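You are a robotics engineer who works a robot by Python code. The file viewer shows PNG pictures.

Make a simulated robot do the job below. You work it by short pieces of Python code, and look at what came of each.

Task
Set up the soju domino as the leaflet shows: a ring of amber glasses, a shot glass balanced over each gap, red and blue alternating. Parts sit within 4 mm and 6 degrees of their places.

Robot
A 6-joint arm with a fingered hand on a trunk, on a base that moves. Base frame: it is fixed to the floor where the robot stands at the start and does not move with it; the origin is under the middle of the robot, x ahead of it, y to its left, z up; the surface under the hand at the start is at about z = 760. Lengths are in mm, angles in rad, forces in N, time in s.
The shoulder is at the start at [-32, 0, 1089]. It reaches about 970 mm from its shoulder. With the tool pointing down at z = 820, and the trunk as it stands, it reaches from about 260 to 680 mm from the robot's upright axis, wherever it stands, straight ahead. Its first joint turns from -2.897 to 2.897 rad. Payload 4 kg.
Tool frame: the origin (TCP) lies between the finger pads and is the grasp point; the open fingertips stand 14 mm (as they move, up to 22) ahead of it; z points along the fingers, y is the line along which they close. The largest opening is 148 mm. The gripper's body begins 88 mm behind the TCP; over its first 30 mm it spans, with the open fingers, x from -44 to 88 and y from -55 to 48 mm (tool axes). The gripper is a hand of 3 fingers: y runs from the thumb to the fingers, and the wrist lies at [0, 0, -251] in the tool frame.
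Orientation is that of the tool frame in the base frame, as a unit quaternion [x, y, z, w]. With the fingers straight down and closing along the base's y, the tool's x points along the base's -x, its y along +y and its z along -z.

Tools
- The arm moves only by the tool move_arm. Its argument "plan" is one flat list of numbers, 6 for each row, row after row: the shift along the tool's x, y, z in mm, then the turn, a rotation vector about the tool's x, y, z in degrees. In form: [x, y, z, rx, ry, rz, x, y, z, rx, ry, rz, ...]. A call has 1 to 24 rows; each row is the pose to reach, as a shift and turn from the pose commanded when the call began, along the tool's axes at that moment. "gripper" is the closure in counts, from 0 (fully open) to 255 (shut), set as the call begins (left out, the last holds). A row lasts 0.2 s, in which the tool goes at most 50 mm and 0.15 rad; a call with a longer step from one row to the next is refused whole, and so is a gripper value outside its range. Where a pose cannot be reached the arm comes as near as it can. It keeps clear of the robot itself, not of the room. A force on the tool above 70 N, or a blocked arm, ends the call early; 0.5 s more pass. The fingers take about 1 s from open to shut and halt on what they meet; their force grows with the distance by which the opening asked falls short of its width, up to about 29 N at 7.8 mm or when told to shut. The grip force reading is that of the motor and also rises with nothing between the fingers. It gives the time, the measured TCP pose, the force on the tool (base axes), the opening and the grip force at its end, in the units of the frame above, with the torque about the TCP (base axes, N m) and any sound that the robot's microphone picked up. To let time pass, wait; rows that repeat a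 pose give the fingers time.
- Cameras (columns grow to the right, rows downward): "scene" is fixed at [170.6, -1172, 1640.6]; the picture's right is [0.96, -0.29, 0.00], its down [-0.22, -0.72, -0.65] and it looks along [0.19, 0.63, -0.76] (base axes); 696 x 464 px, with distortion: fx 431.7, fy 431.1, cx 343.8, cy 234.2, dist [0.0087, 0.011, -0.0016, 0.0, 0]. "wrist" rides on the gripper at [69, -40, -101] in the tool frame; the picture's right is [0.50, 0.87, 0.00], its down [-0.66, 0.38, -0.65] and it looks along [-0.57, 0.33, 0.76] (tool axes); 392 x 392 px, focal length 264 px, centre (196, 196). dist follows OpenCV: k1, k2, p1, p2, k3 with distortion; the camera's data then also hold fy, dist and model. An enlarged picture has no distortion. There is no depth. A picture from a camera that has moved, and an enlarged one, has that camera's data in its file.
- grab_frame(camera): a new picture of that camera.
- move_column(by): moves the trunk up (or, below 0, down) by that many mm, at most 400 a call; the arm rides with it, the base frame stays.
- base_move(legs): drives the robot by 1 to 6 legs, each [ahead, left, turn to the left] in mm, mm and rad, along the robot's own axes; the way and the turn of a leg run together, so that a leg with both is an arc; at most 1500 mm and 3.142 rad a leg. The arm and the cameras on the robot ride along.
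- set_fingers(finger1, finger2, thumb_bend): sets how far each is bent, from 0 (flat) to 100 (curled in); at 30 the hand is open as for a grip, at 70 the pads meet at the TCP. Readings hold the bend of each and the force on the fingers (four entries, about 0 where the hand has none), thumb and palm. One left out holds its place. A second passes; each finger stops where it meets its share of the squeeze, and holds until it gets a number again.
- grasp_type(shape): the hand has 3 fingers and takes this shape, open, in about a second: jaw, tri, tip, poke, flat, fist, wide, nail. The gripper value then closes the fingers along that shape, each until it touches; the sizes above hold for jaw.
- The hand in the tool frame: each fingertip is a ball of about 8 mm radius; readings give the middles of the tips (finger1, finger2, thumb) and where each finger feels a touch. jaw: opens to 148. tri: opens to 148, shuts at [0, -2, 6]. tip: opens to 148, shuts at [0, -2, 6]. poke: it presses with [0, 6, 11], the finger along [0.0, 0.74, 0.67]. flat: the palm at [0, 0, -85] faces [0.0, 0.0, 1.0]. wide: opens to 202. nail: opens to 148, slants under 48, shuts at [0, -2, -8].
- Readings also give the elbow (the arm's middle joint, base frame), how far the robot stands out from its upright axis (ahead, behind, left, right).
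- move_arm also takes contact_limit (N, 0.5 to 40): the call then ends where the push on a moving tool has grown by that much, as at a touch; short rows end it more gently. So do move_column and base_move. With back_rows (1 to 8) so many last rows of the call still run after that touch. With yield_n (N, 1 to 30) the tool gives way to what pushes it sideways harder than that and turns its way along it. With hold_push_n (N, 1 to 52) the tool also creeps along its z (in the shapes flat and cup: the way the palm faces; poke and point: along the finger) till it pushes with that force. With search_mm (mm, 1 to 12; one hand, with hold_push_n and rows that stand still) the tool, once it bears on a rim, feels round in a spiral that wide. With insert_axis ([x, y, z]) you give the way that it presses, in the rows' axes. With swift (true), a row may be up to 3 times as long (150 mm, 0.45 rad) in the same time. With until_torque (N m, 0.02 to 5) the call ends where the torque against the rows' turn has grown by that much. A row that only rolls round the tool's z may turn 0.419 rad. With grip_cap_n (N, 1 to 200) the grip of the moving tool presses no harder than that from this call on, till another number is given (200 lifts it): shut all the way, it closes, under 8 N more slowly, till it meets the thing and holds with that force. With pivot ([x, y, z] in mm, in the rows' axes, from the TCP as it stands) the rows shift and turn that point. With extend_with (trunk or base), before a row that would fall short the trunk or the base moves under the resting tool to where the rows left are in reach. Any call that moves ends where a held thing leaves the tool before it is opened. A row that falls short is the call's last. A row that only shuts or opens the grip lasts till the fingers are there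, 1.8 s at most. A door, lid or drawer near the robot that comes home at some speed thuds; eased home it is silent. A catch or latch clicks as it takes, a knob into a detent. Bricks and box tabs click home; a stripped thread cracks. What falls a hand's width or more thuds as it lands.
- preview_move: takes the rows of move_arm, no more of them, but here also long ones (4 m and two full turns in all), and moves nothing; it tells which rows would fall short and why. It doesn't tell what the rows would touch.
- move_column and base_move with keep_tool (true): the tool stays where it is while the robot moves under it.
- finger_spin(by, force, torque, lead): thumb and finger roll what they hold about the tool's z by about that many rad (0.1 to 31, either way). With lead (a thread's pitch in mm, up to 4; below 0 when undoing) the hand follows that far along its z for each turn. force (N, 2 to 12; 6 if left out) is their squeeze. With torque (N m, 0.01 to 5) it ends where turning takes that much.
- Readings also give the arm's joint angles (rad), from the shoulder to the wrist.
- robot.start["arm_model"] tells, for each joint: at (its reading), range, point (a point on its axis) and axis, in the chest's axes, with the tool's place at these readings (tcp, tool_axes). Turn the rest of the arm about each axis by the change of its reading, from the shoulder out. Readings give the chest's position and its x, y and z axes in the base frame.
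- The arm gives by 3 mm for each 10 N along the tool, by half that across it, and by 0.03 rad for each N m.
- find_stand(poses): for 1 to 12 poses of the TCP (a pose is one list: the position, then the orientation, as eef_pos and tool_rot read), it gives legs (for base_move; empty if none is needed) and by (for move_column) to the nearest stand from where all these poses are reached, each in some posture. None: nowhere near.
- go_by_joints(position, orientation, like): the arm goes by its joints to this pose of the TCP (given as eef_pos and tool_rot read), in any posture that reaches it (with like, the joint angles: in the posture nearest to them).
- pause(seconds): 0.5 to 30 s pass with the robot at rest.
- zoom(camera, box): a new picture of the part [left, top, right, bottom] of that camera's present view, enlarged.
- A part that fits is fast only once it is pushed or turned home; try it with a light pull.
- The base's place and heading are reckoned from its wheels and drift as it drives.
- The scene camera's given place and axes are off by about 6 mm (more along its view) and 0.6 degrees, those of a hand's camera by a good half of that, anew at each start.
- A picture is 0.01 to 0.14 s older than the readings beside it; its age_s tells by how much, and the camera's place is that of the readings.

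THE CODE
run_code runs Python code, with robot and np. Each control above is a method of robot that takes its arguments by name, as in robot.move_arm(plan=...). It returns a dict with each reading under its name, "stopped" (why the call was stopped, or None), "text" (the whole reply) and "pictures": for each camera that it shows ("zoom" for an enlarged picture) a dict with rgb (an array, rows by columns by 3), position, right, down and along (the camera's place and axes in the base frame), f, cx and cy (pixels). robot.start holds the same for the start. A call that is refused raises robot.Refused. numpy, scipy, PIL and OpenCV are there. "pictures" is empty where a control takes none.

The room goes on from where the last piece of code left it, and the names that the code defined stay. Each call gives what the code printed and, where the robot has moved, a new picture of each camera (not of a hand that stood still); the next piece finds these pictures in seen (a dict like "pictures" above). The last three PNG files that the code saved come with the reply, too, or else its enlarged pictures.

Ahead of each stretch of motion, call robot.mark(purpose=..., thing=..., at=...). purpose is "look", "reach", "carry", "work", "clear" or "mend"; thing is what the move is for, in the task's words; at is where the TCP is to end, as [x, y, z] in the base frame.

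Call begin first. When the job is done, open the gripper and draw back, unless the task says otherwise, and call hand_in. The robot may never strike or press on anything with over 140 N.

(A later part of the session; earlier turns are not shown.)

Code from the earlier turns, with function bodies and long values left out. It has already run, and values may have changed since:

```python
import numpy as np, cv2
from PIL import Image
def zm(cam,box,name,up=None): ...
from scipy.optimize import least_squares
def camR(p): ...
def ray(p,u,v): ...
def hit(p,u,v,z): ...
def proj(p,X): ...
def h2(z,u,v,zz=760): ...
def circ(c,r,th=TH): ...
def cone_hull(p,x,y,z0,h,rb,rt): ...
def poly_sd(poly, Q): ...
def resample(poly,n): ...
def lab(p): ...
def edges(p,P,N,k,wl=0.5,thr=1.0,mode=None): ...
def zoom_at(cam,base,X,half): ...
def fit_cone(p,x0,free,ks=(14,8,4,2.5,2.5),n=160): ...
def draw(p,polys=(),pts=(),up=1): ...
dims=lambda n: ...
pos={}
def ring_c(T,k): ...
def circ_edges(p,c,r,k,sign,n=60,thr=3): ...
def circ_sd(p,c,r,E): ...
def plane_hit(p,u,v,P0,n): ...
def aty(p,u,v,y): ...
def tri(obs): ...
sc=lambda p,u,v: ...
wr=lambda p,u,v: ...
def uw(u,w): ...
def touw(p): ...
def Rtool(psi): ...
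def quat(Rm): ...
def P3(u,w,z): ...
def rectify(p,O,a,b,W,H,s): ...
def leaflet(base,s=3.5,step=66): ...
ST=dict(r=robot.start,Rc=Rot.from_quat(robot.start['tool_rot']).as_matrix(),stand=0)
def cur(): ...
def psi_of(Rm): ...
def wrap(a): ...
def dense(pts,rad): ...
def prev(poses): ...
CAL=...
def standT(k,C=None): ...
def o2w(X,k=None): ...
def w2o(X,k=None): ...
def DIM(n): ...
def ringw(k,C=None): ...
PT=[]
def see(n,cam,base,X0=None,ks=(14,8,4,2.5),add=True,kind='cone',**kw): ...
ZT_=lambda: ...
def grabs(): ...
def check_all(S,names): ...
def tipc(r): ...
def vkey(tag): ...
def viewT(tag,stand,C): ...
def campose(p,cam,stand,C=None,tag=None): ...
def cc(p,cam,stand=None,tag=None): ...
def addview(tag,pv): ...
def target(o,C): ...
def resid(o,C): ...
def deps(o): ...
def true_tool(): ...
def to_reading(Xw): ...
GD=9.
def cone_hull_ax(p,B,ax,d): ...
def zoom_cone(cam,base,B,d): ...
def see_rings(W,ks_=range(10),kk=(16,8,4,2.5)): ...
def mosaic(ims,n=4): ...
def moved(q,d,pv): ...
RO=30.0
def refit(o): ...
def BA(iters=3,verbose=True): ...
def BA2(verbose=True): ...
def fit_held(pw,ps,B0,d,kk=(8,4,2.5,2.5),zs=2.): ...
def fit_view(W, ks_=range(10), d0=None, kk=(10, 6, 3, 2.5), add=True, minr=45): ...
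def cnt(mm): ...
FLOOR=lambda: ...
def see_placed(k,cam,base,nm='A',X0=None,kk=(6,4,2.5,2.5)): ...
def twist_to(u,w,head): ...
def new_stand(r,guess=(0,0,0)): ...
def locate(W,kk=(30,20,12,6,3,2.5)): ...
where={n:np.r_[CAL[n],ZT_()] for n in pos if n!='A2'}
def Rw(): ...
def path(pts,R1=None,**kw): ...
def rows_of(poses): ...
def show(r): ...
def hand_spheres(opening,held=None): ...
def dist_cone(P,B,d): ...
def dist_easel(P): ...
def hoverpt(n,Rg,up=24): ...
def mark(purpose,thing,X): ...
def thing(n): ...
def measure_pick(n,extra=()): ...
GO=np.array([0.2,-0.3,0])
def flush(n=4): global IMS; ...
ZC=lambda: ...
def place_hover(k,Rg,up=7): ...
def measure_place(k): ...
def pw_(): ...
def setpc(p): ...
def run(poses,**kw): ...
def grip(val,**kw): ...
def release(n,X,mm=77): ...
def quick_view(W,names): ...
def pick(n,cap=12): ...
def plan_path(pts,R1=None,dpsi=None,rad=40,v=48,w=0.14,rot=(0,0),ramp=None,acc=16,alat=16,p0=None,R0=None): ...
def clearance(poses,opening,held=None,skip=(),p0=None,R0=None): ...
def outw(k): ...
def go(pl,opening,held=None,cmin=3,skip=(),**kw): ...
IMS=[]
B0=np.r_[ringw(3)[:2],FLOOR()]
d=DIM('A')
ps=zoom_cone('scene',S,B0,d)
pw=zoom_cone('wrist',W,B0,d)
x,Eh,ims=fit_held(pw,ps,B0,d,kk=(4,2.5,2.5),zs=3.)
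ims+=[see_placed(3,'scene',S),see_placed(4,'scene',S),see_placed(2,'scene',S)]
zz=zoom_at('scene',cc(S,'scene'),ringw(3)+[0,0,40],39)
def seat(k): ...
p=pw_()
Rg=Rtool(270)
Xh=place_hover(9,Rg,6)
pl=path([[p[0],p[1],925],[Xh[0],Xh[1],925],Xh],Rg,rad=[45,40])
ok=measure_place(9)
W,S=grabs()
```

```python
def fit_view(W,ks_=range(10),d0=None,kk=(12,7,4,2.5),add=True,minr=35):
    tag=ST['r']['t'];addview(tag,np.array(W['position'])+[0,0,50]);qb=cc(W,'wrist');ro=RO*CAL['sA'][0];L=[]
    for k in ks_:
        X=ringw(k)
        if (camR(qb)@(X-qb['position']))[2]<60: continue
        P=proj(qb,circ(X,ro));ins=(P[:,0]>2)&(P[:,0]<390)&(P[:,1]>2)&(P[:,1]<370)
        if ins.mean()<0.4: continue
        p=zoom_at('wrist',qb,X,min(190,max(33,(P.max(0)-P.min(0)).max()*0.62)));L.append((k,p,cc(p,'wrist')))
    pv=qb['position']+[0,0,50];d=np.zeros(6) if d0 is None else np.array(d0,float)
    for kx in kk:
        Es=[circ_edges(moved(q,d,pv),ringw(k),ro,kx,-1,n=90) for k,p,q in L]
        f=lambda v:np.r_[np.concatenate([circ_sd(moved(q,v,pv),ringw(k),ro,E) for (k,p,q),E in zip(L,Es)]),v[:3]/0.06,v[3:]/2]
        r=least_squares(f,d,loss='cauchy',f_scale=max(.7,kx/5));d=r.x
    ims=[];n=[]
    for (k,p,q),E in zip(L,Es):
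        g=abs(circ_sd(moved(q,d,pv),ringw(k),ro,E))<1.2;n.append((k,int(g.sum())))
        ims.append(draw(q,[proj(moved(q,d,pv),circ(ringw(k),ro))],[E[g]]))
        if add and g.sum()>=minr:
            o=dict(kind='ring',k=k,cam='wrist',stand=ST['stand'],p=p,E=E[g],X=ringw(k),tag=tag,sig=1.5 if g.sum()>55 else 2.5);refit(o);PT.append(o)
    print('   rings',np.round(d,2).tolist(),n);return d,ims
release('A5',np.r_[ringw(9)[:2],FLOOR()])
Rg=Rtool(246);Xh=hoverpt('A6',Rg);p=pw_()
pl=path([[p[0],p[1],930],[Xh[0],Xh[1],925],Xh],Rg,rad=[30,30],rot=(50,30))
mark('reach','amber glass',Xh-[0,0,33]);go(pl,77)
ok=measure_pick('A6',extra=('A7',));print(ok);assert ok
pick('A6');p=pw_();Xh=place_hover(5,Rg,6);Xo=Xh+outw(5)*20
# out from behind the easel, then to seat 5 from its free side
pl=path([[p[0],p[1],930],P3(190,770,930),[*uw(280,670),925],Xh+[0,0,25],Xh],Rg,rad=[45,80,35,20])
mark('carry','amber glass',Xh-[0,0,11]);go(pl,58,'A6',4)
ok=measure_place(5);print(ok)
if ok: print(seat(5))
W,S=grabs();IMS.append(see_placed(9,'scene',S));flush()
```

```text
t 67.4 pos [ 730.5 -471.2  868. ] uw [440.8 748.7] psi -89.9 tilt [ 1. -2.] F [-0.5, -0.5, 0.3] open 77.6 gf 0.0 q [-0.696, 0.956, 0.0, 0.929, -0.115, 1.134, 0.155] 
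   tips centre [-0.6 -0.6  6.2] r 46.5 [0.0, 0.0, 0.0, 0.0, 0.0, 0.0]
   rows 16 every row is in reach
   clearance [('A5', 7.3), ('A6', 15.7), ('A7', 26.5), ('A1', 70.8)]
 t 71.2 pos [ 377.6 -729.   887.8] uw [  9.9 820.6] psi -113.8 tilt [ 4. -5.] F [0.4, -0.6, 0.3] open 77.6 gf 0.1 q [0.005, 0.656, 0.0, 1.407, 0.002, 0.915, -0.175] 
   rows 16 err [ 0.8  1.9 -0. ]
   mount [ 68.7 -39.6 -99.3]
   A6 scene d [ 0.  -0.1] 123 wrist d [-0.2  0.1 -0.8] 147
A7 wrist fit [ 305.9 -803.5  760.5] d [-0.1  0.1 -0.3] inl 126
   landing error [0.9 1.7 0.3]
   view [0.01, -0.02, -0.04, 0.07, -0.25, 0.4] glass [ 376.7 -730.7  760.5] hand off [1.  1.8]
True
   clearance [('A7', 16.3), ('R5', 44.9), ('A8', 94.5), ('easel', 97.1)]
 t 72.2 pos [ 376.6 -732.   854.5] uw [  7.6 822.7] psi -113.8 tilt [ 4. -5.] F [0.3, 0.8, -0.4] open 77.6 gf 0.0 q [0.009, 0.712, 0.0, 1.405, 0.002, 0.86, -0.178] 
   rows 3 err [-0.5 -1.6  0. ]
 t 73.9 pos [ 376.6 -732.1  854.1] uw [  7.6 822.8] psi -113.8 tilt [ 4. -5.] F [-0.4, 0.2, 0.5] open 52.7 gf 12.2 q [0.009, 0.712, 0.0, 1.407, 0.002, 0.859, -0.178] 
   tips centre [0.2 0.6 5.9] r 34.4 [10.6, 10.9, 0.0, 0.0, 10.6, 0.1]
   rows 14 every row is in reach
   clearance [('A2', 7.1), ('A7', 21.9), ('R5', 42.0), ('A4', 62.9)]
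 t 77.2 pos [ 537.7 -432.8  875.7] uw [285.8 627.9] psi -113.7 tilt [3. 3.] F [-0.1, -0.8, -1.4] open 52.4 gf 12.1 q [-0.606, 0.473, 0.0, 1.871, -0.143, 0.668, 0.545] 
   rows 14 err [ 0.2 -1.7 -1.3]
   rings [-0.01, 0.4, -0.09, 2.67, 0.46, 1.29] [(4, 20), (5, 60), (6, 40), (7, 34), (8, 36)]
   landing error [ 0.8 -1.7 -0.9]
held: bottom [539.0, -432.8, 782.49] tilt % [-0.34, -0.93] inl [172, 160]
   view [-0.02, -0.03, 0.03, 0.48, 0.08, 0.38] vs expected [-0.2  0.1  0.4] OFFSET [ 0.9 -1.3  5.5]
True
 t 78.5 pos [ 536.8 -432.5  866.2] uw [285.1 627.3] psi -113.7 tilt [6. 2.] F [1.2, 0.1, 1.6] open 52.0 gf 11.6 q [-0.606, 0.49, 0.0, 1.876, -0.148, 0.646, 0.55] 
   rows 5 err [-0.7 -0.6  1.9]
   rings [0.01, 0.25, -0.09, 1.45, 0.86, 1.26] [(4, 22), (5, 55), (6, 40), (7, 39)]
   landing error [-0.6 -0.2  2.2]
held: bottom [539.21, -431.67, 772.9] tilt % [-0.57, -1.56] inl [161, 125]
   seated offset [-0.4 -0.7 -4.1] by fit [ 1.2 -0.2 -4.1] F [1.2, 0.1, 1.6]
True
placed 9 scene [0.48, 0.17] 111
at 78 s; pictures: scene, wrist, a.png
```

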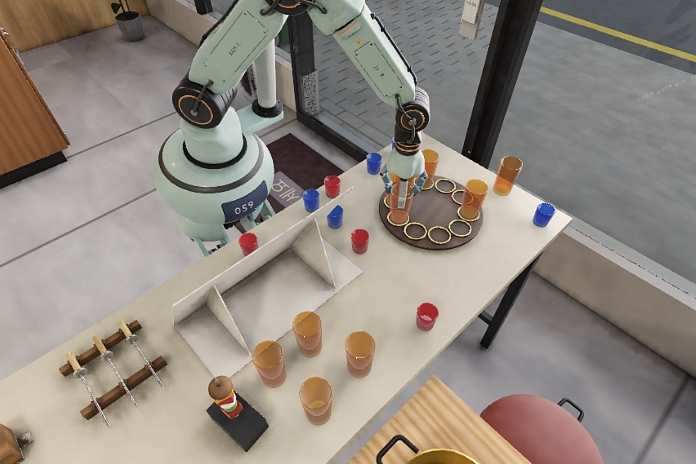

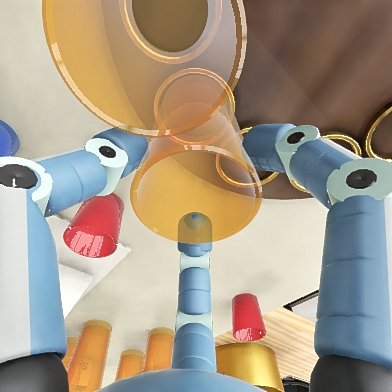

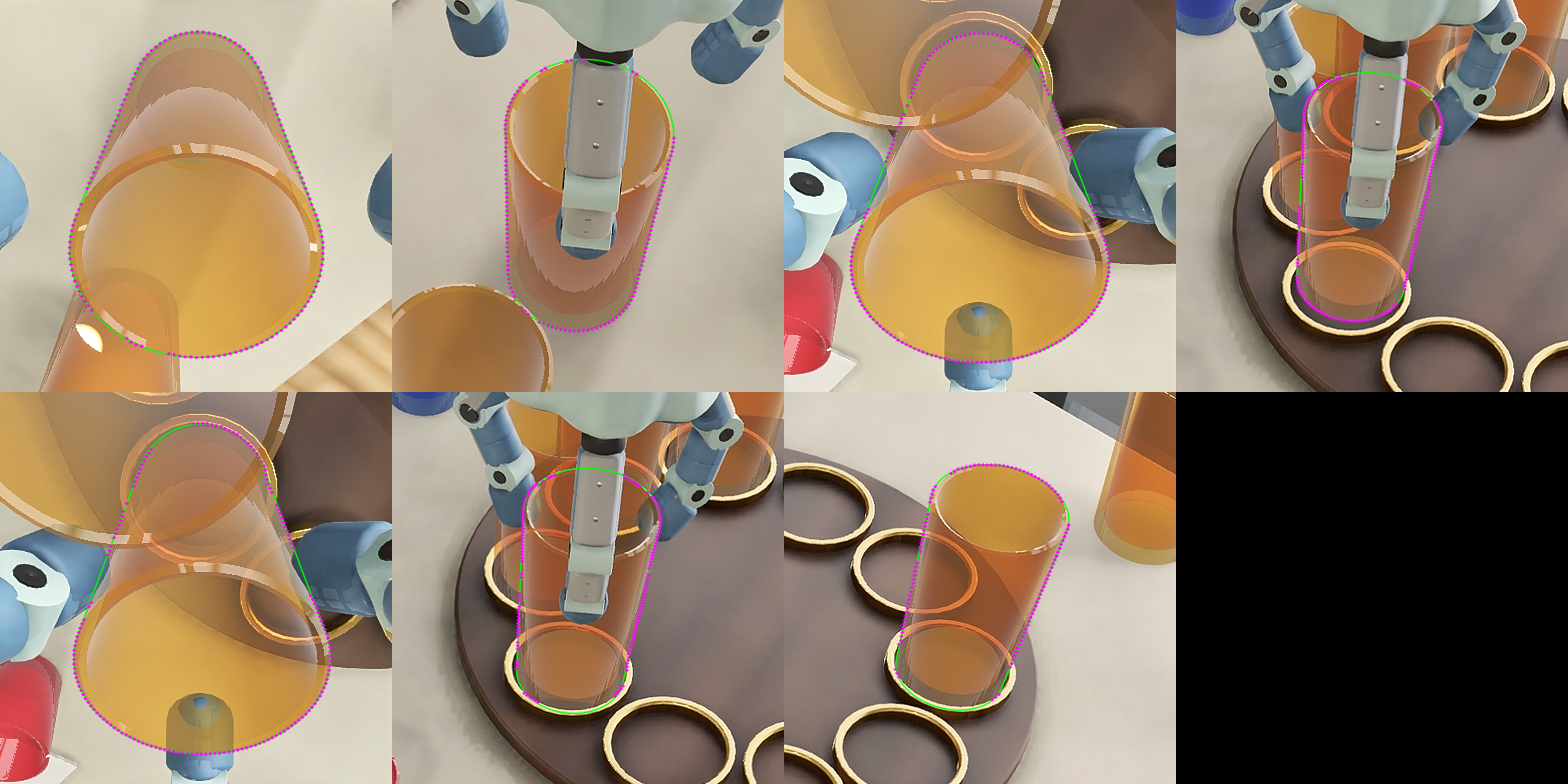

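```python
release('A6',np.r_[ringw(5)[:2],FLOOR()])
Rg=Rtool(222);Xh=hoverpt('A7',Rg);p=pw_()
pl=path([[p[0],p[1],930],P3(190,790,930),[Xh[0],Xh[1],925],Xh],Rg,rad=[28,90,30],rot=(50,30))
mark('reach','amber glass',Xh-[0,0,33]);go(pl,77)
ok=measure_pick('A7',extra=('A10',));print(ok);assert ok
pick('A7');p=pw_();Xh=place_hover(1,Rg,6)
pl=path([[p[0],p[1],930],P3(200,800,930),P3(375,680,925),P3(462,660,915),Xh+[0,0,20],Xh],Rg,rad=[45,80,50,25,15])
mark('carry','amber glass',Xh-[0,0,11]);go(pl,58,'A7',4)
ok=measure_place(1);print(ok)
if ok: print(seat(1))
W,S=grabs();IMS.append(see_placed(5,'scene',S));flush()
```

```text
t 79.6 pos [ 536.8 -432.9  866.4] uw [285.  627.6] psi -113.7 tilt [3. 3.] F [0.9, 0.1, 0.4] open 77.6 gf 0.2 q [-0.606, 0.492, 0.0, 1.876, -0.148, 0.644, 0.55] 
   tips centre [ 0.4 -0.4  5.9] r 46.5 [0.0, 0.0, 0.0, 0.0, 0.0, 0.0]
   rows 17 every row is in reach
   clearance [('A6', 6.8), ('A2', 8.4), ('A7', 15.7), ('A10', 45.0)]
 t 83.4 pos [ 307.3 -805.   886.5] uw [-87.  856.8] psi -137.8 tilt [0. 0.] F [-0.9, -0.2, 0.6] open 77.7 gf 0.1 q [0.161, 0.78, 0.0, 1.164, 0.031, 1.038, 0.075] 
   rows 17 err [ 1.4 -1.  -1.3]
   mount [  69.5  -39.  -100.4]
   A7 scene d [ 0. -0.] 77 wrist d [ 0.5 -0.7 -0.6] 145
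A10 wrist fit [ 200.1 -871.5  760.8] d [ 0.7 -0.5 -0. ] inl 115
   landing error [ 0.8 -0.4 -1.2]
   view [0.04, -0.01, 0.01, -0.58, 0.5, 0.23] glass [ 306.  -803.7  760.5] hand off [ 0.9 -0.3]
True
   clearance [('A10', 32.0), ('A8', 41.2), ('A9', 111.6), ('R5', 122.6)]
 t 84.4 pos [ 306.2 -804.4  853.6] uw [-87.7 855.8] psi -137.8 tilt [0. 0.] F [0.6, 0.2, -0.4] open 77.7 gf 0.1 q [0.161, 0.822, 0.0, 1.182, 0.033, 0.977, 0.073] 
   rows 3 err [ 0.  -0.1 -0.9]
 t 85.9 pos [ 306.1 -804.4  853.4] uw [-87.8 855.8] psi -137.8 tilt [0. 0.] F [-0.4, -0.6, -0.7] open 52.5 gf 11.9 q [0.161, 0.822, 0.0, 1.182, 0.033, 0.977, 0.073] 
   tips centre [0.5 0.  5.9] r 33.7 [7.7, 8.9, 0.0, 0.1, 8.6, 0.0]
   rows 20 every row is in reach
   clearance [('A3', 7.4), ('A5', 25.3), ('R5', 28.3), ('A6', 37.6)]
 t 90.3 pos [ 716.6 -348.9  877.6] uw [483.3 633.3] psi -137.8 tilt [0. 0.] F [0.4, -1.2, -1.4] open 52.2 gf 12.5 q [-0.869, 0.796, 0.0, 1.271, -0.15, 0.974, 1.197] 
   rows 20 err [-0.3  1.4  0.6]
   rings [-0.18, 0.05, 0.0, 1.2, 0.99, 0.18] [(0, 44), (1, 50), (2, 38), (3, 2), (4, 17), (5, 40), (6, 29), (7, 62), (8, 47), (9, 10)]
   landing error [0.6 1.6 1.1]
held: bottom [717.3, -348.95, 784.54] tilt % [-0.64, 0.27] inl [149, 181]
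   view [-0.07, 0.01, 0.01, 0.89, 0.34, 0.46] vs expected [-0.7 -0.2  0.4] OFFSET [-0.1  1.2  7.5]
True
 t 92.1 pos [ 715.9 -349.3  865.1] uw [482.5 633.4] psi -137.8 tilt [0. 0.] F [0.2, -0.3, 0.3] open 52.3 gf 12.6 q [-0.866, 0.813, 0.0, 1.272, -0.15, 0.955, 1.196] STOP stopped in row 6: the force on the tool changed by as much as was asked; the commanded pos
   rows 6 err [-1.8  0.3  0.8]
   rings [-0.06, 0.01, 0.01, -0.17, 1.28, 0.46] [(0, 41), (1, 49), (2, 43), (3, 2), (4, 13), (5, 44), (6, 28), (7, 65), (8, 47), (9, 12)]
   landing error [0. 0. 0.]
held: bottom [717.2, -349.07, 772.87] tilt % [-0.83, -0.46] inl [153, 153]
   seated offset [-2.   1.5 -5.1] by fit [-0.2  1.1 -4.2] F [0.2, -0.3, 0.3]
True
placed 5 scene [0.8, -0.84] 112
at 92 s; pictures: scene, wrist, a.png
```

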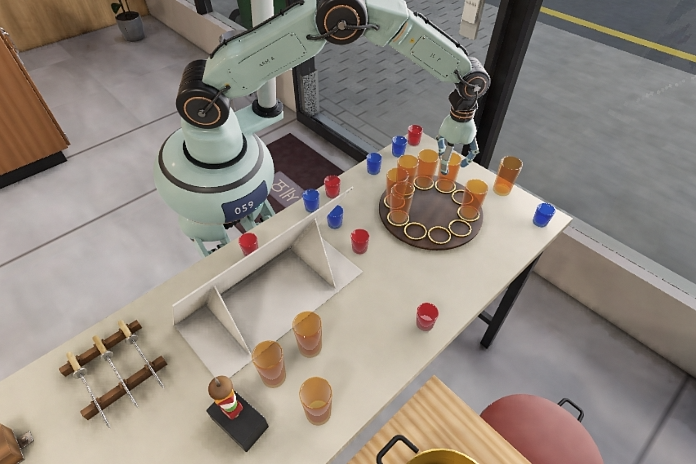

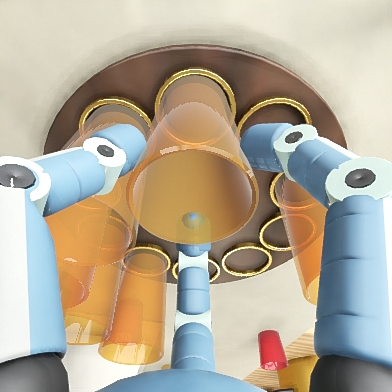

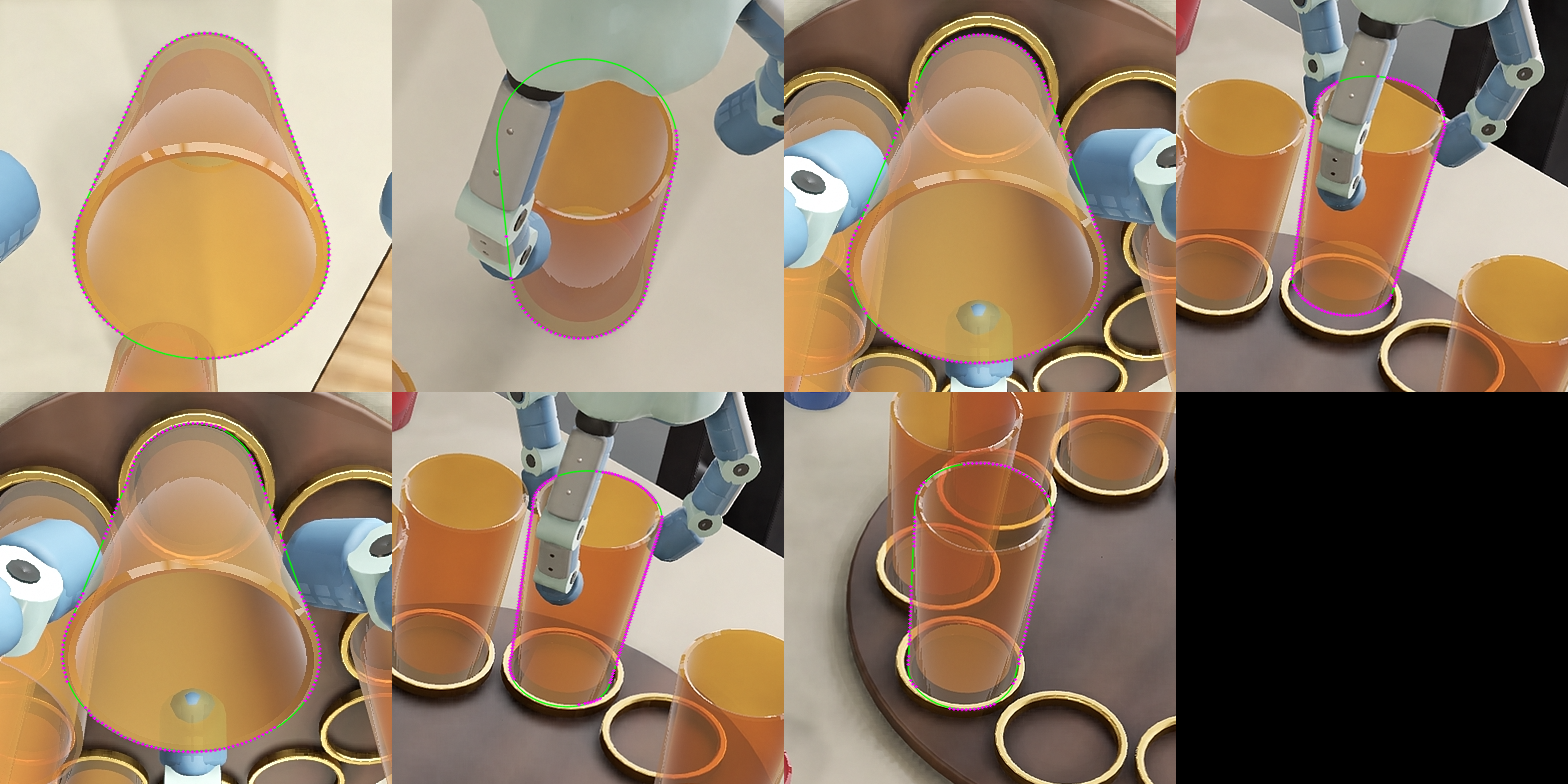

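```python
release('A7',np.r_[ringw(1)[:2],FLOOR()])
Rg=Rtool(234);Xh=hoverpt('A10',Rg);p=pw_()
pl=path([[p[0],p[1],930],P3(160,820,930),[Xh[0],Xh[1],925],Xh],Rg,rad=[28,120,30],rot=(50,30))
mark('reach','amber glass',Xh-[0,0,33]);go(pl,77)
ok=measure_pick('A10');print(ok);assert ok
pick('A10');p=pw_();Xh=place_hover(8,Rg,6)
pl=path([[p[0],p[1],930],P3(150,840,930),P3(365,778,925),Xh+[0,0,20],Xh],Rg,rad=[45,120,35,15])
mark('carry','amber glass',Xh-[0,0,11]);go(pl,58,'A10',4)
ok=measure_place(8);print(ok)
if ok: print(seat(8))
W,S=grabs();IMS.append(see_placed(1,'scene',S));flush()
```

```text
t 93.3 pos [ 715.9 -349.2  864.9] uw [482.6 633.3] psi -137.8 tilt [0. 0.] F [1.4, -0.3, -1.1] open 77.3 gf 0.1 q [-0.866, 0.813, 0.0, 1.272, -0.152, 0.953, 1.197] 
   tips centre [ 0.2 -0.7  5.9] r 46.9 [0.1, 0.2, 0.1, 0.0, 0.1, 0.1]
   rows 22 every row is in reach
   clearance [('A7', 5.8), ('A3', 8.0), ('A10', 15.7), ('A5', 40.3)]
 t 98.2 pos [ 201.1 -872.6  888.3] uw [-212.2  869.6] psi -126.2 tilt [4. 1.] F [0.6, 0.4, -0.5] open 77.4 gf 0.2 q [0.344, 0.941, 0.0, 0.846, 0.063, 1.206, -0.314] 
   rows 22 err [ 1.7 -1.4  0.5]
   mount [  69.   -37.4 -100.9]
   A10 scene d [-0. -0.] 71 wrist d [ 0.1 -1.8  1. ] 157
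   landing error [ 1.7  0.4 -0.3]
   view [0.07, -0.01, -0.02, -0.0, 1.59, -0.7] glass [ 199.5 -870.9  761.1] hand off [1.6 0.4]
True
   clearance [('A9', 30.0), ('A8', 58.0), ('skewer', 77.8), ('easel', 155.4)]
 t 99.0 pos [ 201.4 -873.5  855.5] uw [-212.4  870.5] psi -126.2 tilt [4. 1.] F [-0.9, -0.5, 0.3] open 77.4 gf 0.0 q [0.342, 0.981, 0.0, 0.862, 0.065, 1.15, -0.316] 
   rows 3 err [ 1.3 -2.5  0.4]
 t 100.5 pos [ 201.6 -873.5  855.5] uw [-212.2  870.6] psi -126.2 tilt [4. 1.] F [0.6, 0.2, -0.1] open 55.2 gf 11.8 q [0.342, 0.981, 0.0, 0.864, 0.065, 1.148, -0.316] 
   tips centre [-0.1 -2.7  5.8] r 34.9 [1.8, 2.4, 0.0, 0.0, 2.1, 0.0]
Traceback (most recent call last):
  File "code48", line 7, in <module>
    pick('A10');p=pw_();Xh=place_hover(8,Rg,6)
    ~~~~^^^^^^^
  File "code40", line 15, in pick
    assert abs(rad-(d[2]+4.5))<2.5 and min(np.array(r['finger forces'])[[0,1,4]])>2,'grip odd'
           ^^^^^^^^^^^^^^^^^^^^^^^^^^^^^^^^^^^^^^^^^^^^^^^^^^^^^^^^^^^^^^^^^^^^^^^^
AssertionError: grip odd
at 101 s; pictures: scene, wrist, 515_zoom.png, 516_zoom.png
```

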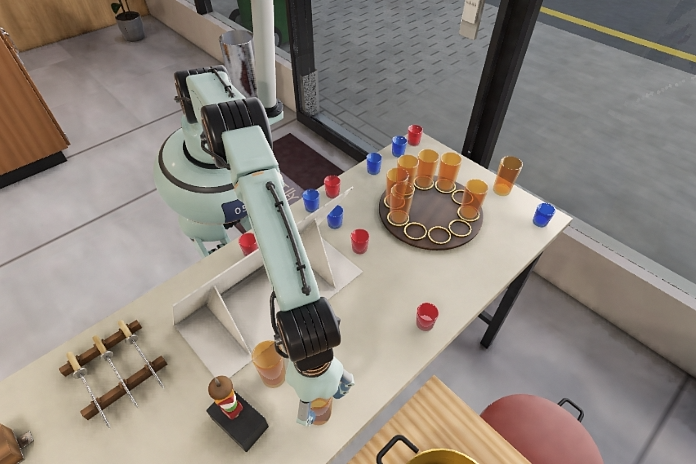

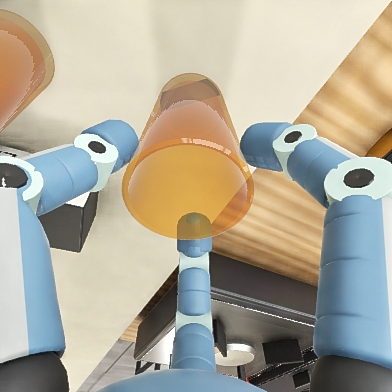

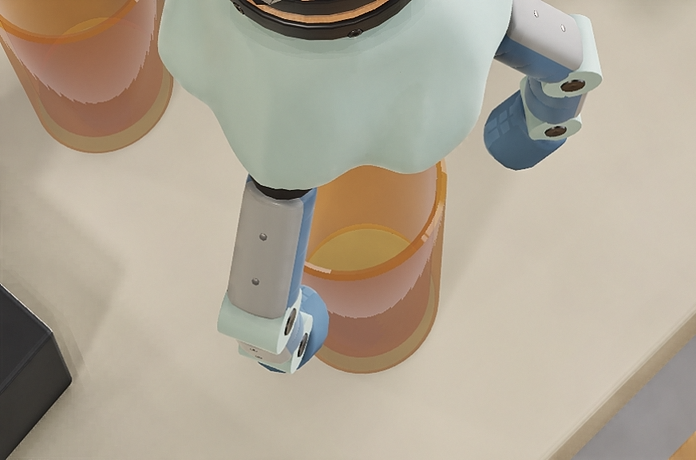

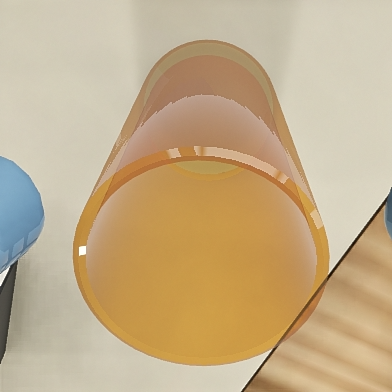

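```python
p=pw_();r=robot.pause(seconds=0.5);ST['r']=r;setpc(p);print(r['text']);print(tipc(r))
```

```text
t: 101.0
eef_pos: [190.5, -874.4, 855.1]
tool_rot: [0.98, 0.198, 0.002, 0.0]
force: [0.4, -0.4, -0.8]
mean force: [-0.14, -0.36, 0.0]
wrist_torque: [0.01, 0.03, -0.01]
gripper_width: 54.1
grasp_force: 11.9
shape: jaw
bend: [57.0, 57.0, 55.0]
finger forces: [9.8, 10.6, 0.0, 0.1, 10.5, 0.0]
fingertips: [[28.7, 16.3, 5.2], [-27.9, 16.5, 5.6], [0.0, -36.0, 5.7]]
touch: [[23.9, 13.0, 5.1], [-24.0, 12.7, 4.7], [0.9, -31.0, 6.6]]
joint angles: [0.342, 0.981, 0.0, 0.864, 0.063, 1.148, -0.316]
elbow: [160.6, -545.9, 1214.0]
trunk travel left (down, up): [-241.0, 76.0]
robot x, y, heading: [125.0, -225.6, -1.124]
stands out: [667.0, 297.0, 348.0, 293.0]
chest position: [99.6, -165.9, 1094.2]
chest axes: [[0.427, -0.89, -0.16], [0.9016, 0.4325, 0.0], [0.0692, -0.1443, 0.9871]]
(array([ 0.3, -2.2,  5.5]), np.float64(33.842801805530826))
at 101 s; pictures: scene, wrist
```

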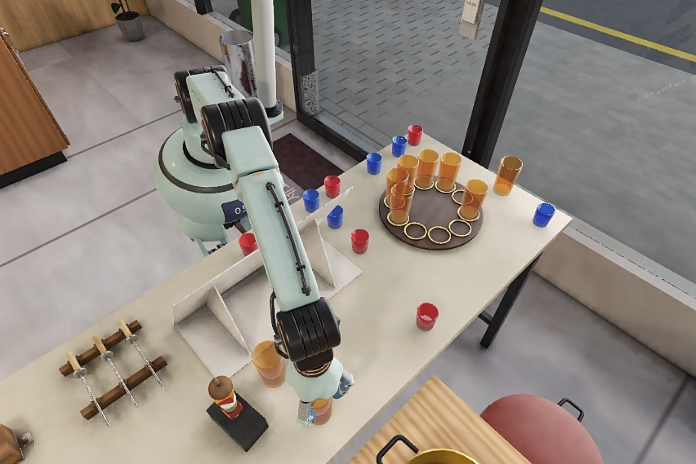

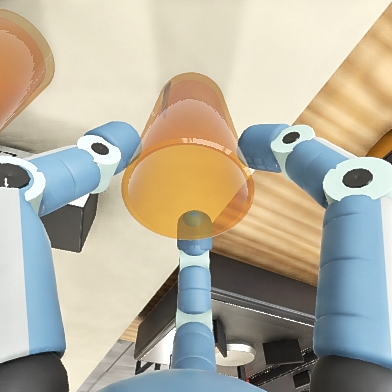

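```python
MOUNT=np.array([68.5,-39.8,-100.4])
_grabs=grabs
def grabs():
    W,S=_grabs();ST['W']=(ST['r']['t'],W);return W,S
def true_tool():
    p,Rm=cur()
    if ST.get('W') and ST['W'][0]==ST['r']['t']: p=np.array(ST['W'][1]['position'])-Rm@MOUNT
    A,t=viewT(ST['r']['t'],ST['stand'],CAL);return A@p+t,A@Rm
def grip(val,n=1,**kw):
    p=pw_();r=robot.move_arm(plan=[0]*6*n,gripper=val,**kw);ST['r']=r;setpc(p)
    show(r);c,rad=tipc(r);print('   tips centre',c,'r %.1f'%rad,r['finger forces']);return r
def pick(n,cap=12):
    Rg=Rw();d=DIM(n);X=np.r_[ST['pick'][:2],ST['pick'][2]+d[0]-GD]-Rg@GO
    Xc=X+0.25*np.clip(ST.get('land',np.zeros(3)),-2.5,2.5)*[1,1,0]
    pl=path([Xc+[0,0,14],Xc],Rg,rad=12,v=20)
    c=clearance(pl,ST['r']['gripper_width'],skip=[n]);assert c>2
    r=run(pl);assert not r['stopped'];setpc(X)
    r=grip(255,n=2,grip_cap_n=cap);c,rad=tipc(r)
    ST['hold']=np.r_[c[:2],d[0]-GD];ST['held']=n
    setpc(np.r_[(ST['pick']-Rg@np.r_[c[:2],0])[:2],X[2]])
    assert abs(rad-(d[2]+4.5))<2.5 and min(np.array(r['finger forces'])[[0,1,4]])>2,'grip odd'
c=tipc(ST['r'])[0];ST['hold']=np.r_[c[:2],DIM('A')[0]-GD];ST['held']='A10';Rg=Rtool(234)
setpc(np.r_[(ST['pick']-Rg@np.r_[c[:2],0])[:2],pw_()[2]])
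p=pw_();Xh=place_hover(8,Rg,6)
pl=path([[p[0],p[1],930],P3(150,840,930),P3(365,778,925),Xh+[0,0,20],Xh],Rg,rad=[45,120,35,15])
mark('carry','amber glass',Xh-[0,0,11]);go(pl,58,'A10',4)
ok=measure_place(8);print(ok)
if ok: print(seat(8))
W,S=grabs();IMS.append(see_placed(1,'scene',S));flush()
```

```text
rows 19 every row is in reach
   clearance [('A5', 8.4), ('R5', 24.0), ('A9', 37.8), ('A8', 57.5)]
 t 105.2 pos [ 685.6 -515.5  876.1] uw [380.8 768.2] psi -125.8 tilt [ 4. -1.] F [-0.6, 0.1, -1.9] open 53.3 gf 11.9 q [-0.606, 0.866, 0.0, 1.075, -0.103, 1.066, 0.689] 
   rows 19 err [ 1.4  0.8 -0.9]
   rings [-0.4, 0.01, 0.05, -0.66, 2.02, 0.55] [(6, 29), (7, 49), (8, 35), (9, 12)]
   landing error [ 1.4  1.1 -0.9]
held: bottom [685.77, -512.05, 781.47] tilt % [-1.59, -1.19] inl [162, 165]
   view [-0.0, 0.04, 0.01, -0.73, 0.07, 0.2] vs expected [ 0.4  1.2 -0.6] OFFSET [2.1 2.2 4.5]
True
 t 106.5 pos [ 682.5 -519.2  868.8] uw [376.4 770.1] psi -125.7 tilt [6. 1.] F [1.0, 0.3, 2.3] open 53.3 gf 12.4 q [-0.597, 0.873, 0.0, 1.086, -0.101, 1.047, 0.682] 
   rows 5 err [-1.4 -2.   3.4]
   rings [-0.39, 0.01, 0.02, 0.44, 2.39, 0.36] [(6, 30), (7, 51), (8, 34), (9, 13)]
   landing error [-0.7 -1.   1.3]
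held: bottom [684.05, -513.52, 773.14] tilt % [-2.58, -2.4] inl [142, 131]
   seated offset [-0.4 -0.7 -5. ] by fit [ 0.4  0.8 -3.9] F [1.0, 0.3, 2.3]
True
placed 1 scene [-0.46, 0.68] 81
at 107 s; pictures: scene, wrist, a.png
```

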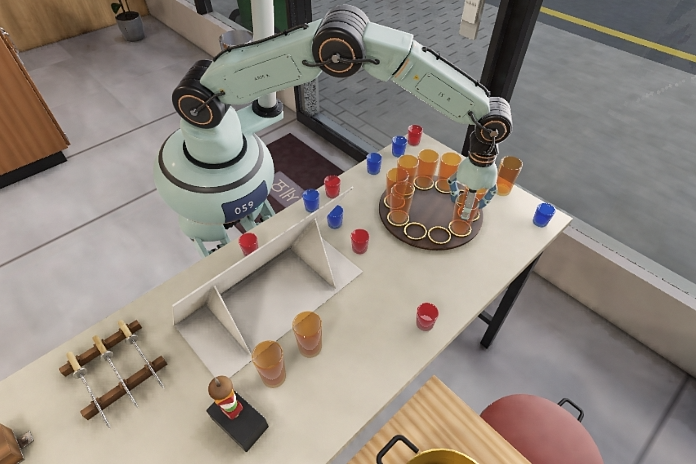

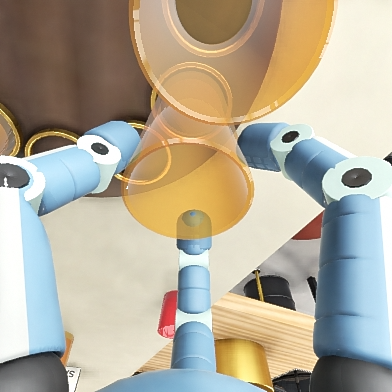

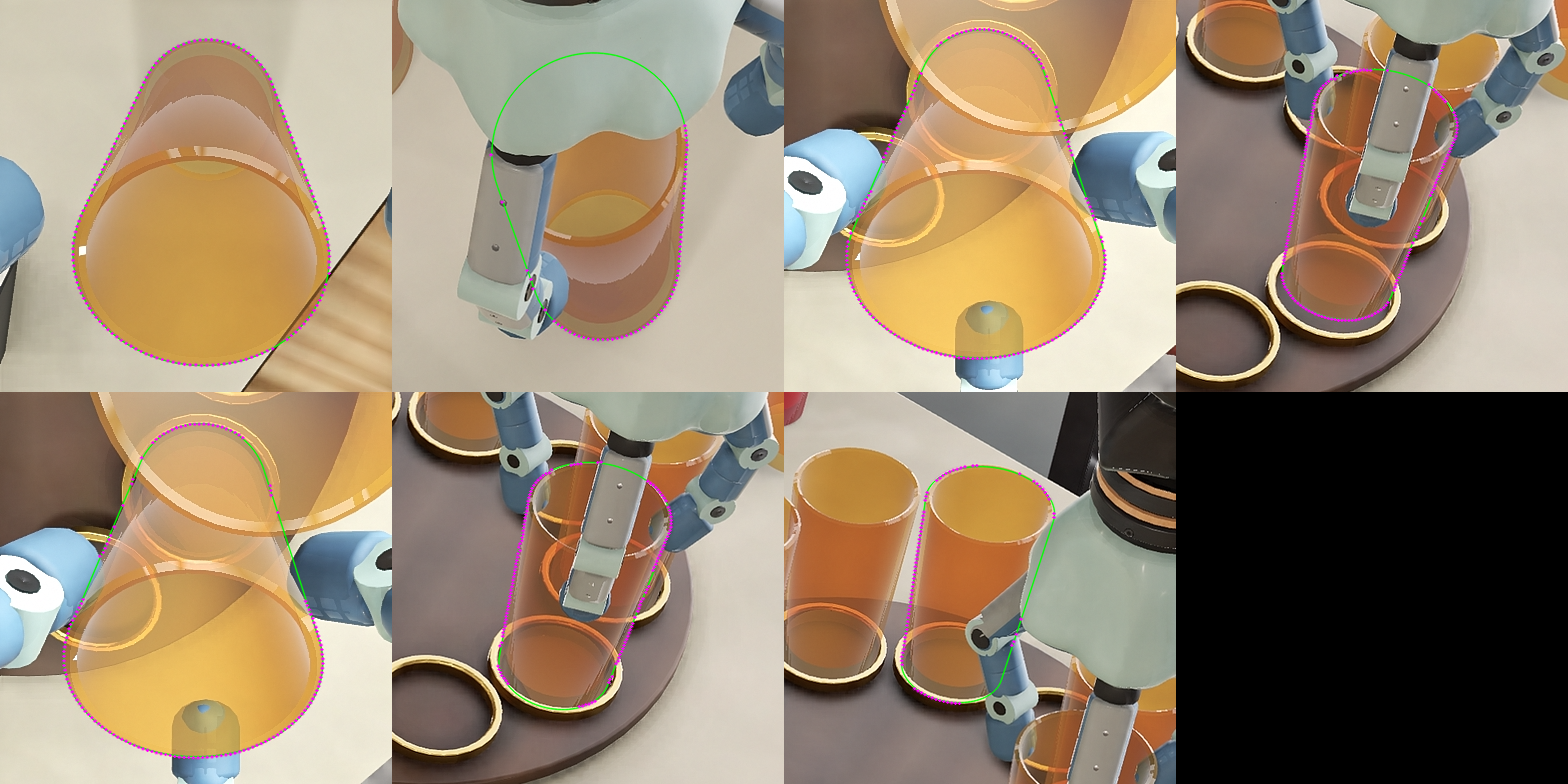

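```python
release('A10',np.r_[ringw(8)[:2],FLOOR()])
Rg=Rtool(198);Xh=hoverpt('A8',Rg);p=where['A10']
pl=path([[p[0],p[1],930],P3(100,785,930),[*(Xh[:2]+uw(0,8)),925],Xh],Rg,rad=[28,120,30],rot=(50,120))
mark('reach','amber glass',Xh-[0,0,33]);go(pl,77)
ok=measure_pick('A8',extra=('A9',));print(ok)
W,S=grabs();IMS.append(see_placed(8,'scene',S));flush()
zz=zoom_at('scene',cc(S,'scene'),pw_()+[0,0,130],110);Image.fromarray(zz['rgb']).resize((1392,920),Image.LANCZOS).save('b.png')
```

```text
t 107.7 pos [ 682.4 -519.7  866.5] uw [376.  770.5] psi -125.7 tilt [6. 1.] F [-0.1, 0.2, 0.4] open 77.8 gf 0.1 q [-0.597, 0.874, 0.0, 1.087, -0.101, 1.045, 0.682] 
   tips centre [ 0.8 -0.2  5.9] r 46.8 [0.0, 0.0, 0.0, 0.0, 0.0, 0.0]
   rows 18 every row is in reach
   clearance [('A10', 5.4), ('A5', 12.2), ('A8', 15.7), ('A9', 20.3)]
 t 111.8 pos [ 215.3 -730.2  887.1] uw [-135.6  748.7] psi -161.7 tilt [ 2. -0.] F [0.9, -0.2, 0.4] open 77.8 gf 0.0 q [0.283, 0.553, 0.0, 1.628, 0.065, 0.81, 0.346] 
   rows 18 err [-1.1 -0.3 -0.7]
   mount [ 69.9 -38.9 -99.2]
   A8 scene d [-0. -0.] 131 wrist d [-0.7 -0.5 -0.8] 143
A9 wrist fit [ 127.5 -773.   760.7] d [-0.5 -0.4 -0.2] inl 134
   landing error [ 0.6 -1.1 -1.7]
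   view [0.03, -0.04, 0.0, 0.34, 0.31, 0.31] glass [ 216.5 -729.7  760.4] hand off [ 0.7 -1.1]
True
placed 8 scene [-0.75, -0.26] 114
at 112 s; pictures: scene, wrist, a.png, b.png
```

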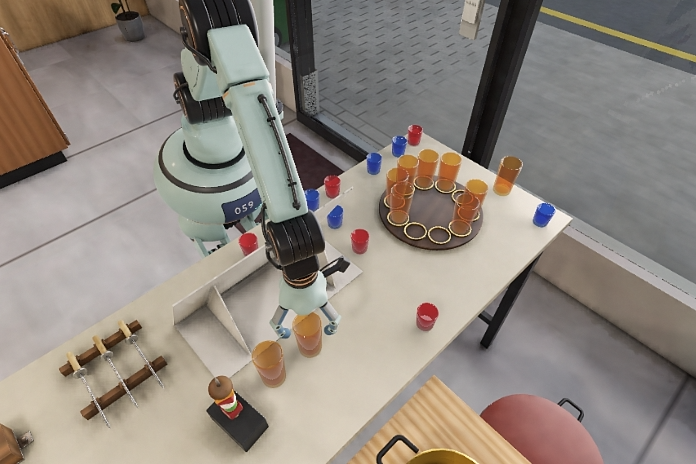

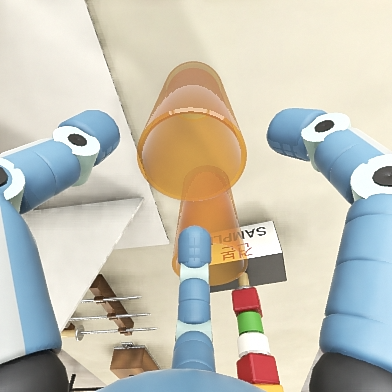

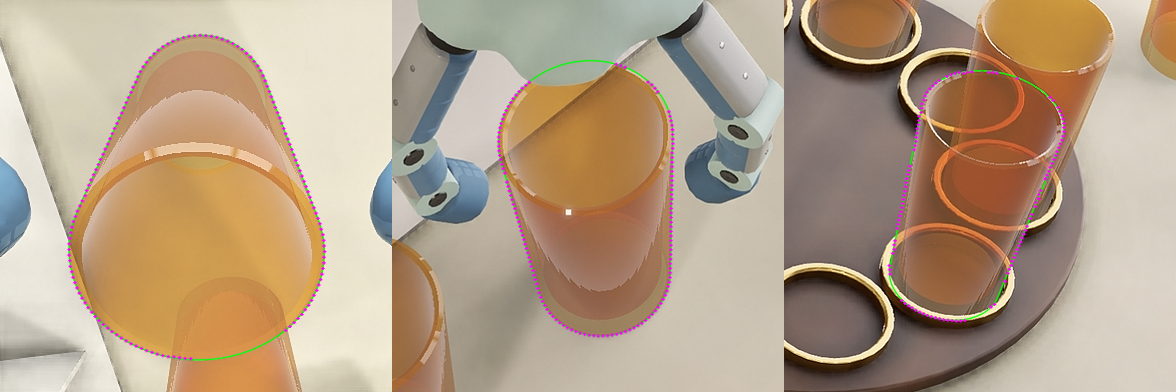

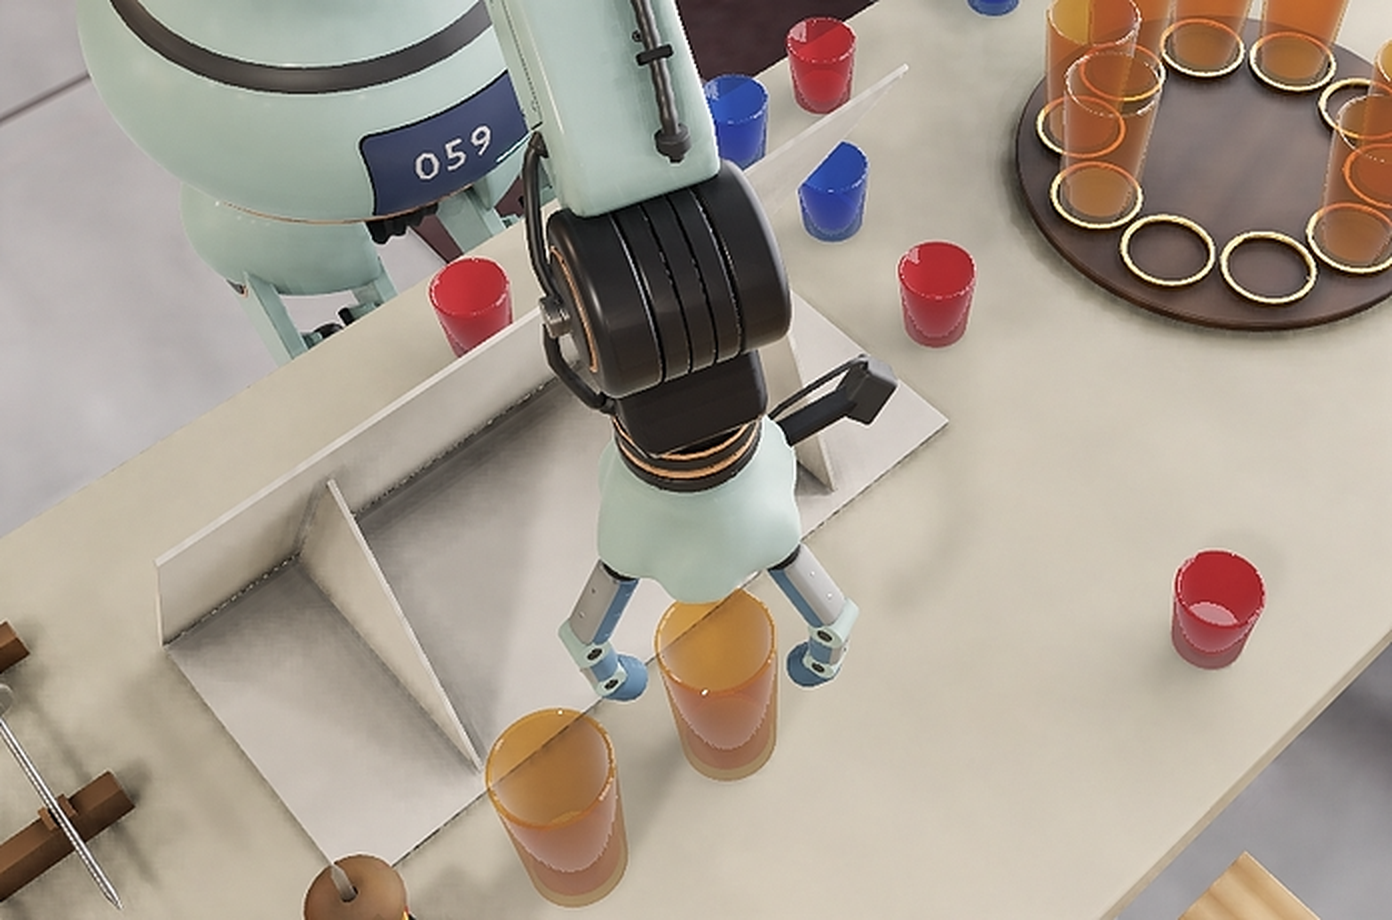

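```python
pick('A8');p=pw_();Rg=Rtool(198);Xh=place_hover(7,Rg,6)
pl=path([[*(p[:2]+uw(0,5)),925],P3(100,775,925),P3(300,750,920),Xh+[0,0,20],Xh],Rg,rad=[45,120,35,15])
mark('carry','amber glass',Xh-[0,0,11]);go(pl,58,'A8',4)
ok=measure_place(7);print(ok)
if ok: print(seat(7))
flush()
```

```text
clearance [('A9', 7.7), ('easel', 44.6), ('skewer', 82.9)]
 t 112.9 pos [ 213.8 -729.7  854.1] uw [-136.7  747.6] psi -161.7 tilt [2. 2.] F [0.9, 1.5, 0.0] open 77.8 gf 0.0 q [0.281, 0.602, 0.0, 1.642, 0.068, 0.745, 0.34] 
   rows 3 err [-2.6  0.5 -0.3]
 t 114.7 pos [ 213.8 -730.   853.7] uw [-136.8  747.9] psi -161.7 tilt [2. 2.] F [0.7, 0.8, 0.4] open 52.1 gf 12.5 q [0.281, 0.604, 0.0, 1.641, 0.068, 0.745, 0.34] 
   tips centre [0.3 0.9 6.2] r 33.8 [10.9, 9.8, 0.0, 0.0, 10.8, 0.1]
   rows 16 every row is in reach
   clearance [('A10', 7.8), ('A9', 16.1), ('easel', 43.4), ('A6', 62.1)]
 t 118.5 pos [ 618.4 -521.   877.2] uw [318.3 742.9] psi -161.7 tilt [0. 2.] F [-0.4, 0.1, -1.4] open 51.9 gf 12.0 q [-0.543, 0.709, 0.0, 1.379, -0.101, 0.92, 1.267] 
   rows 16 err [-1.6 -0.6  0.2]
   rings [-0.32, -0.37, 0.15, -1.28, 1.97, 0.06] [(4, 29), (5, 31), (6, 47), (7, 48), (8, 18)]
   landing error [-0.4  0.1  1.8]
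held: bottom [619.95, -521.69, 784.33] tilt % [-0.56, -0.06] inl [154, 149]
   view [0.01, -0.03, 0.0, 0.25, 0.2, -0.37] vs expected [ 0.2 -0.6 -0.5] OFFSET [-0.2 -0.3  7.3]
True
 t 120.5 pos [ 619.3 -521.8  867.5] uw [318.8 744.1] psi -161.7 tilt [2. 2.] F [0.7, 0.3, 0.7] open 52.0 gf 12.1 q [-0.539, 0.726, 0.0, 1.379, -0.101, 0.901, 1.265] STOP stopped in row 6: the force on the tool changed by as much as was asked; the commanded pos
   rows 6 err [-0.3 -1.8  2.3]
   rings [-0.18, -0.25, 0.09, -0.08, 0.24, 1.97] [(5, 32), (6, 45), (7, 46), (8, 18)]
   landing error [0. 0. 0.]
held: bottom [620.81, -521.85, 772.35] tilt % [-0.64, -0.03] inl [160, 106]
   seated offset [-0.6 -0.9 -5.7] by fit [ 0.7 -0.5 -4.7] F [0.7, 0.3, 0.7]
True
at 120 s; pictures: scene, wrist, a.png
```

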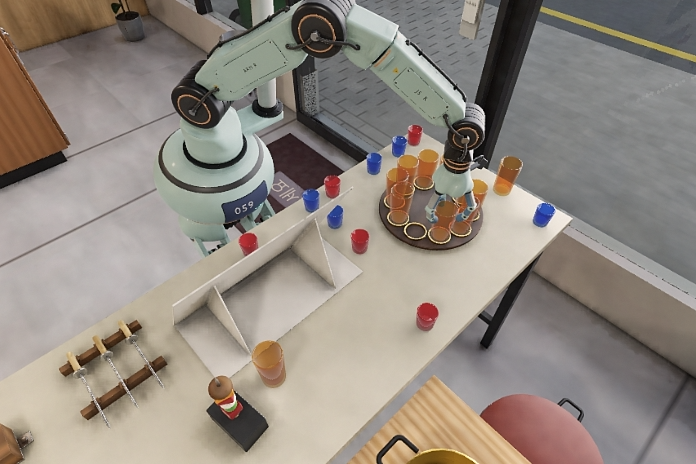

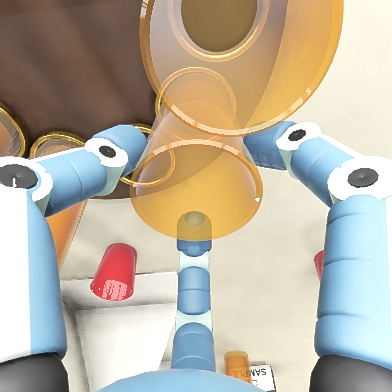

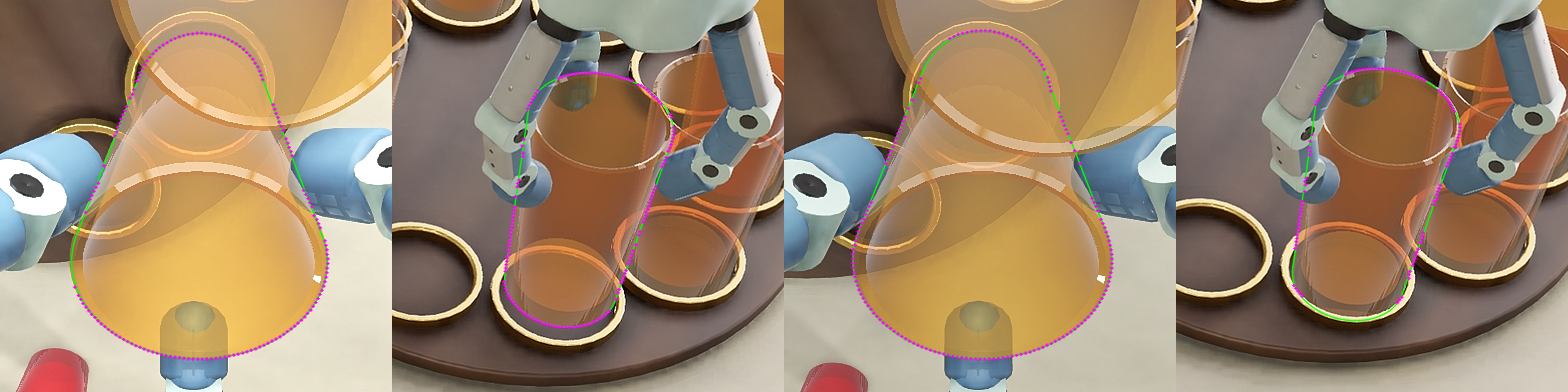

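```python
release('A8',np.r_[ringw(7)[:2],FLOOR()])
Rg=Rtool(162);Xh=hoverpt('A9',Rg);p=where['A8']
pl=path([[p[0],p[1],930],P3(60,775,925),[*(Xh[:2]+uw(0,5)),920],Xh],Rg,rad=[28,120,30],rot=(50,200))
mark('reach','amber glass',Xh-[0,0,33]);go(pl,77)
ok=measure_pick('A9');print(ok);assert ok
W,S=grabs();IMS.append(see_placed(7,'scene',S))
zz=zoom_at('scene',cc(S,'scene'),pw_()+[0,0,50],80);Image.fromarray(zz['rgb']).resize((1392,920),Image.LANCZOS).save('b.png');flush()
```

```text
t 121.6 pos [ 619.3 -521.8  867.5] uw [318.8 744.1] psi -161.7 tilt [0. 0.] F [-0.4, -0.5, 0.2] open 77.2 gf 0.1 q [-0.541, 0.726, 0.0, 1.379, -0.101, 0.901, 1.267] 
   tips centre [ 0.9 -0.7  5.9] r 46.6 [0.0, 0.1, 0.1, 0.0, 0.0, 0.0]
   rows 18 every row is in reach
   clearance [('A8', 7.2), ('A10', 8.4), ('A9', 15.7), ('skewer', 19.1)]
 t 125.5 pos [ 126.5 -774.6  885.6] uw [-234.9  748.5] psi 162.1 tilt [1. 2.] F [-0.8, 0.6, -0.9] open 77.2 gf 0.1 q [0.452, 0.637, 0.0, 1.477, 0.093, 0.888, 0.796] 
   rows 18 err [-1.2 -2.  -2.2]
   mount [  68.4  -39.6 -102.1]
   A9 scene d [-0. -0.] 134 wrist d [-0.9  0.  -0.1] 157
   landing error [-0.6 -2.  -0.5]
   view [-0.0, -0.03, -0.01, 0.77, -0.02, 0.07] glass [ 128.  -772.6  760.8] hand off [-0.6 -2. ]
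True
placed 7 scene [0.72, -0.15] 106
at 126 s; pictures: scene, wrist, b.png, a.png
```

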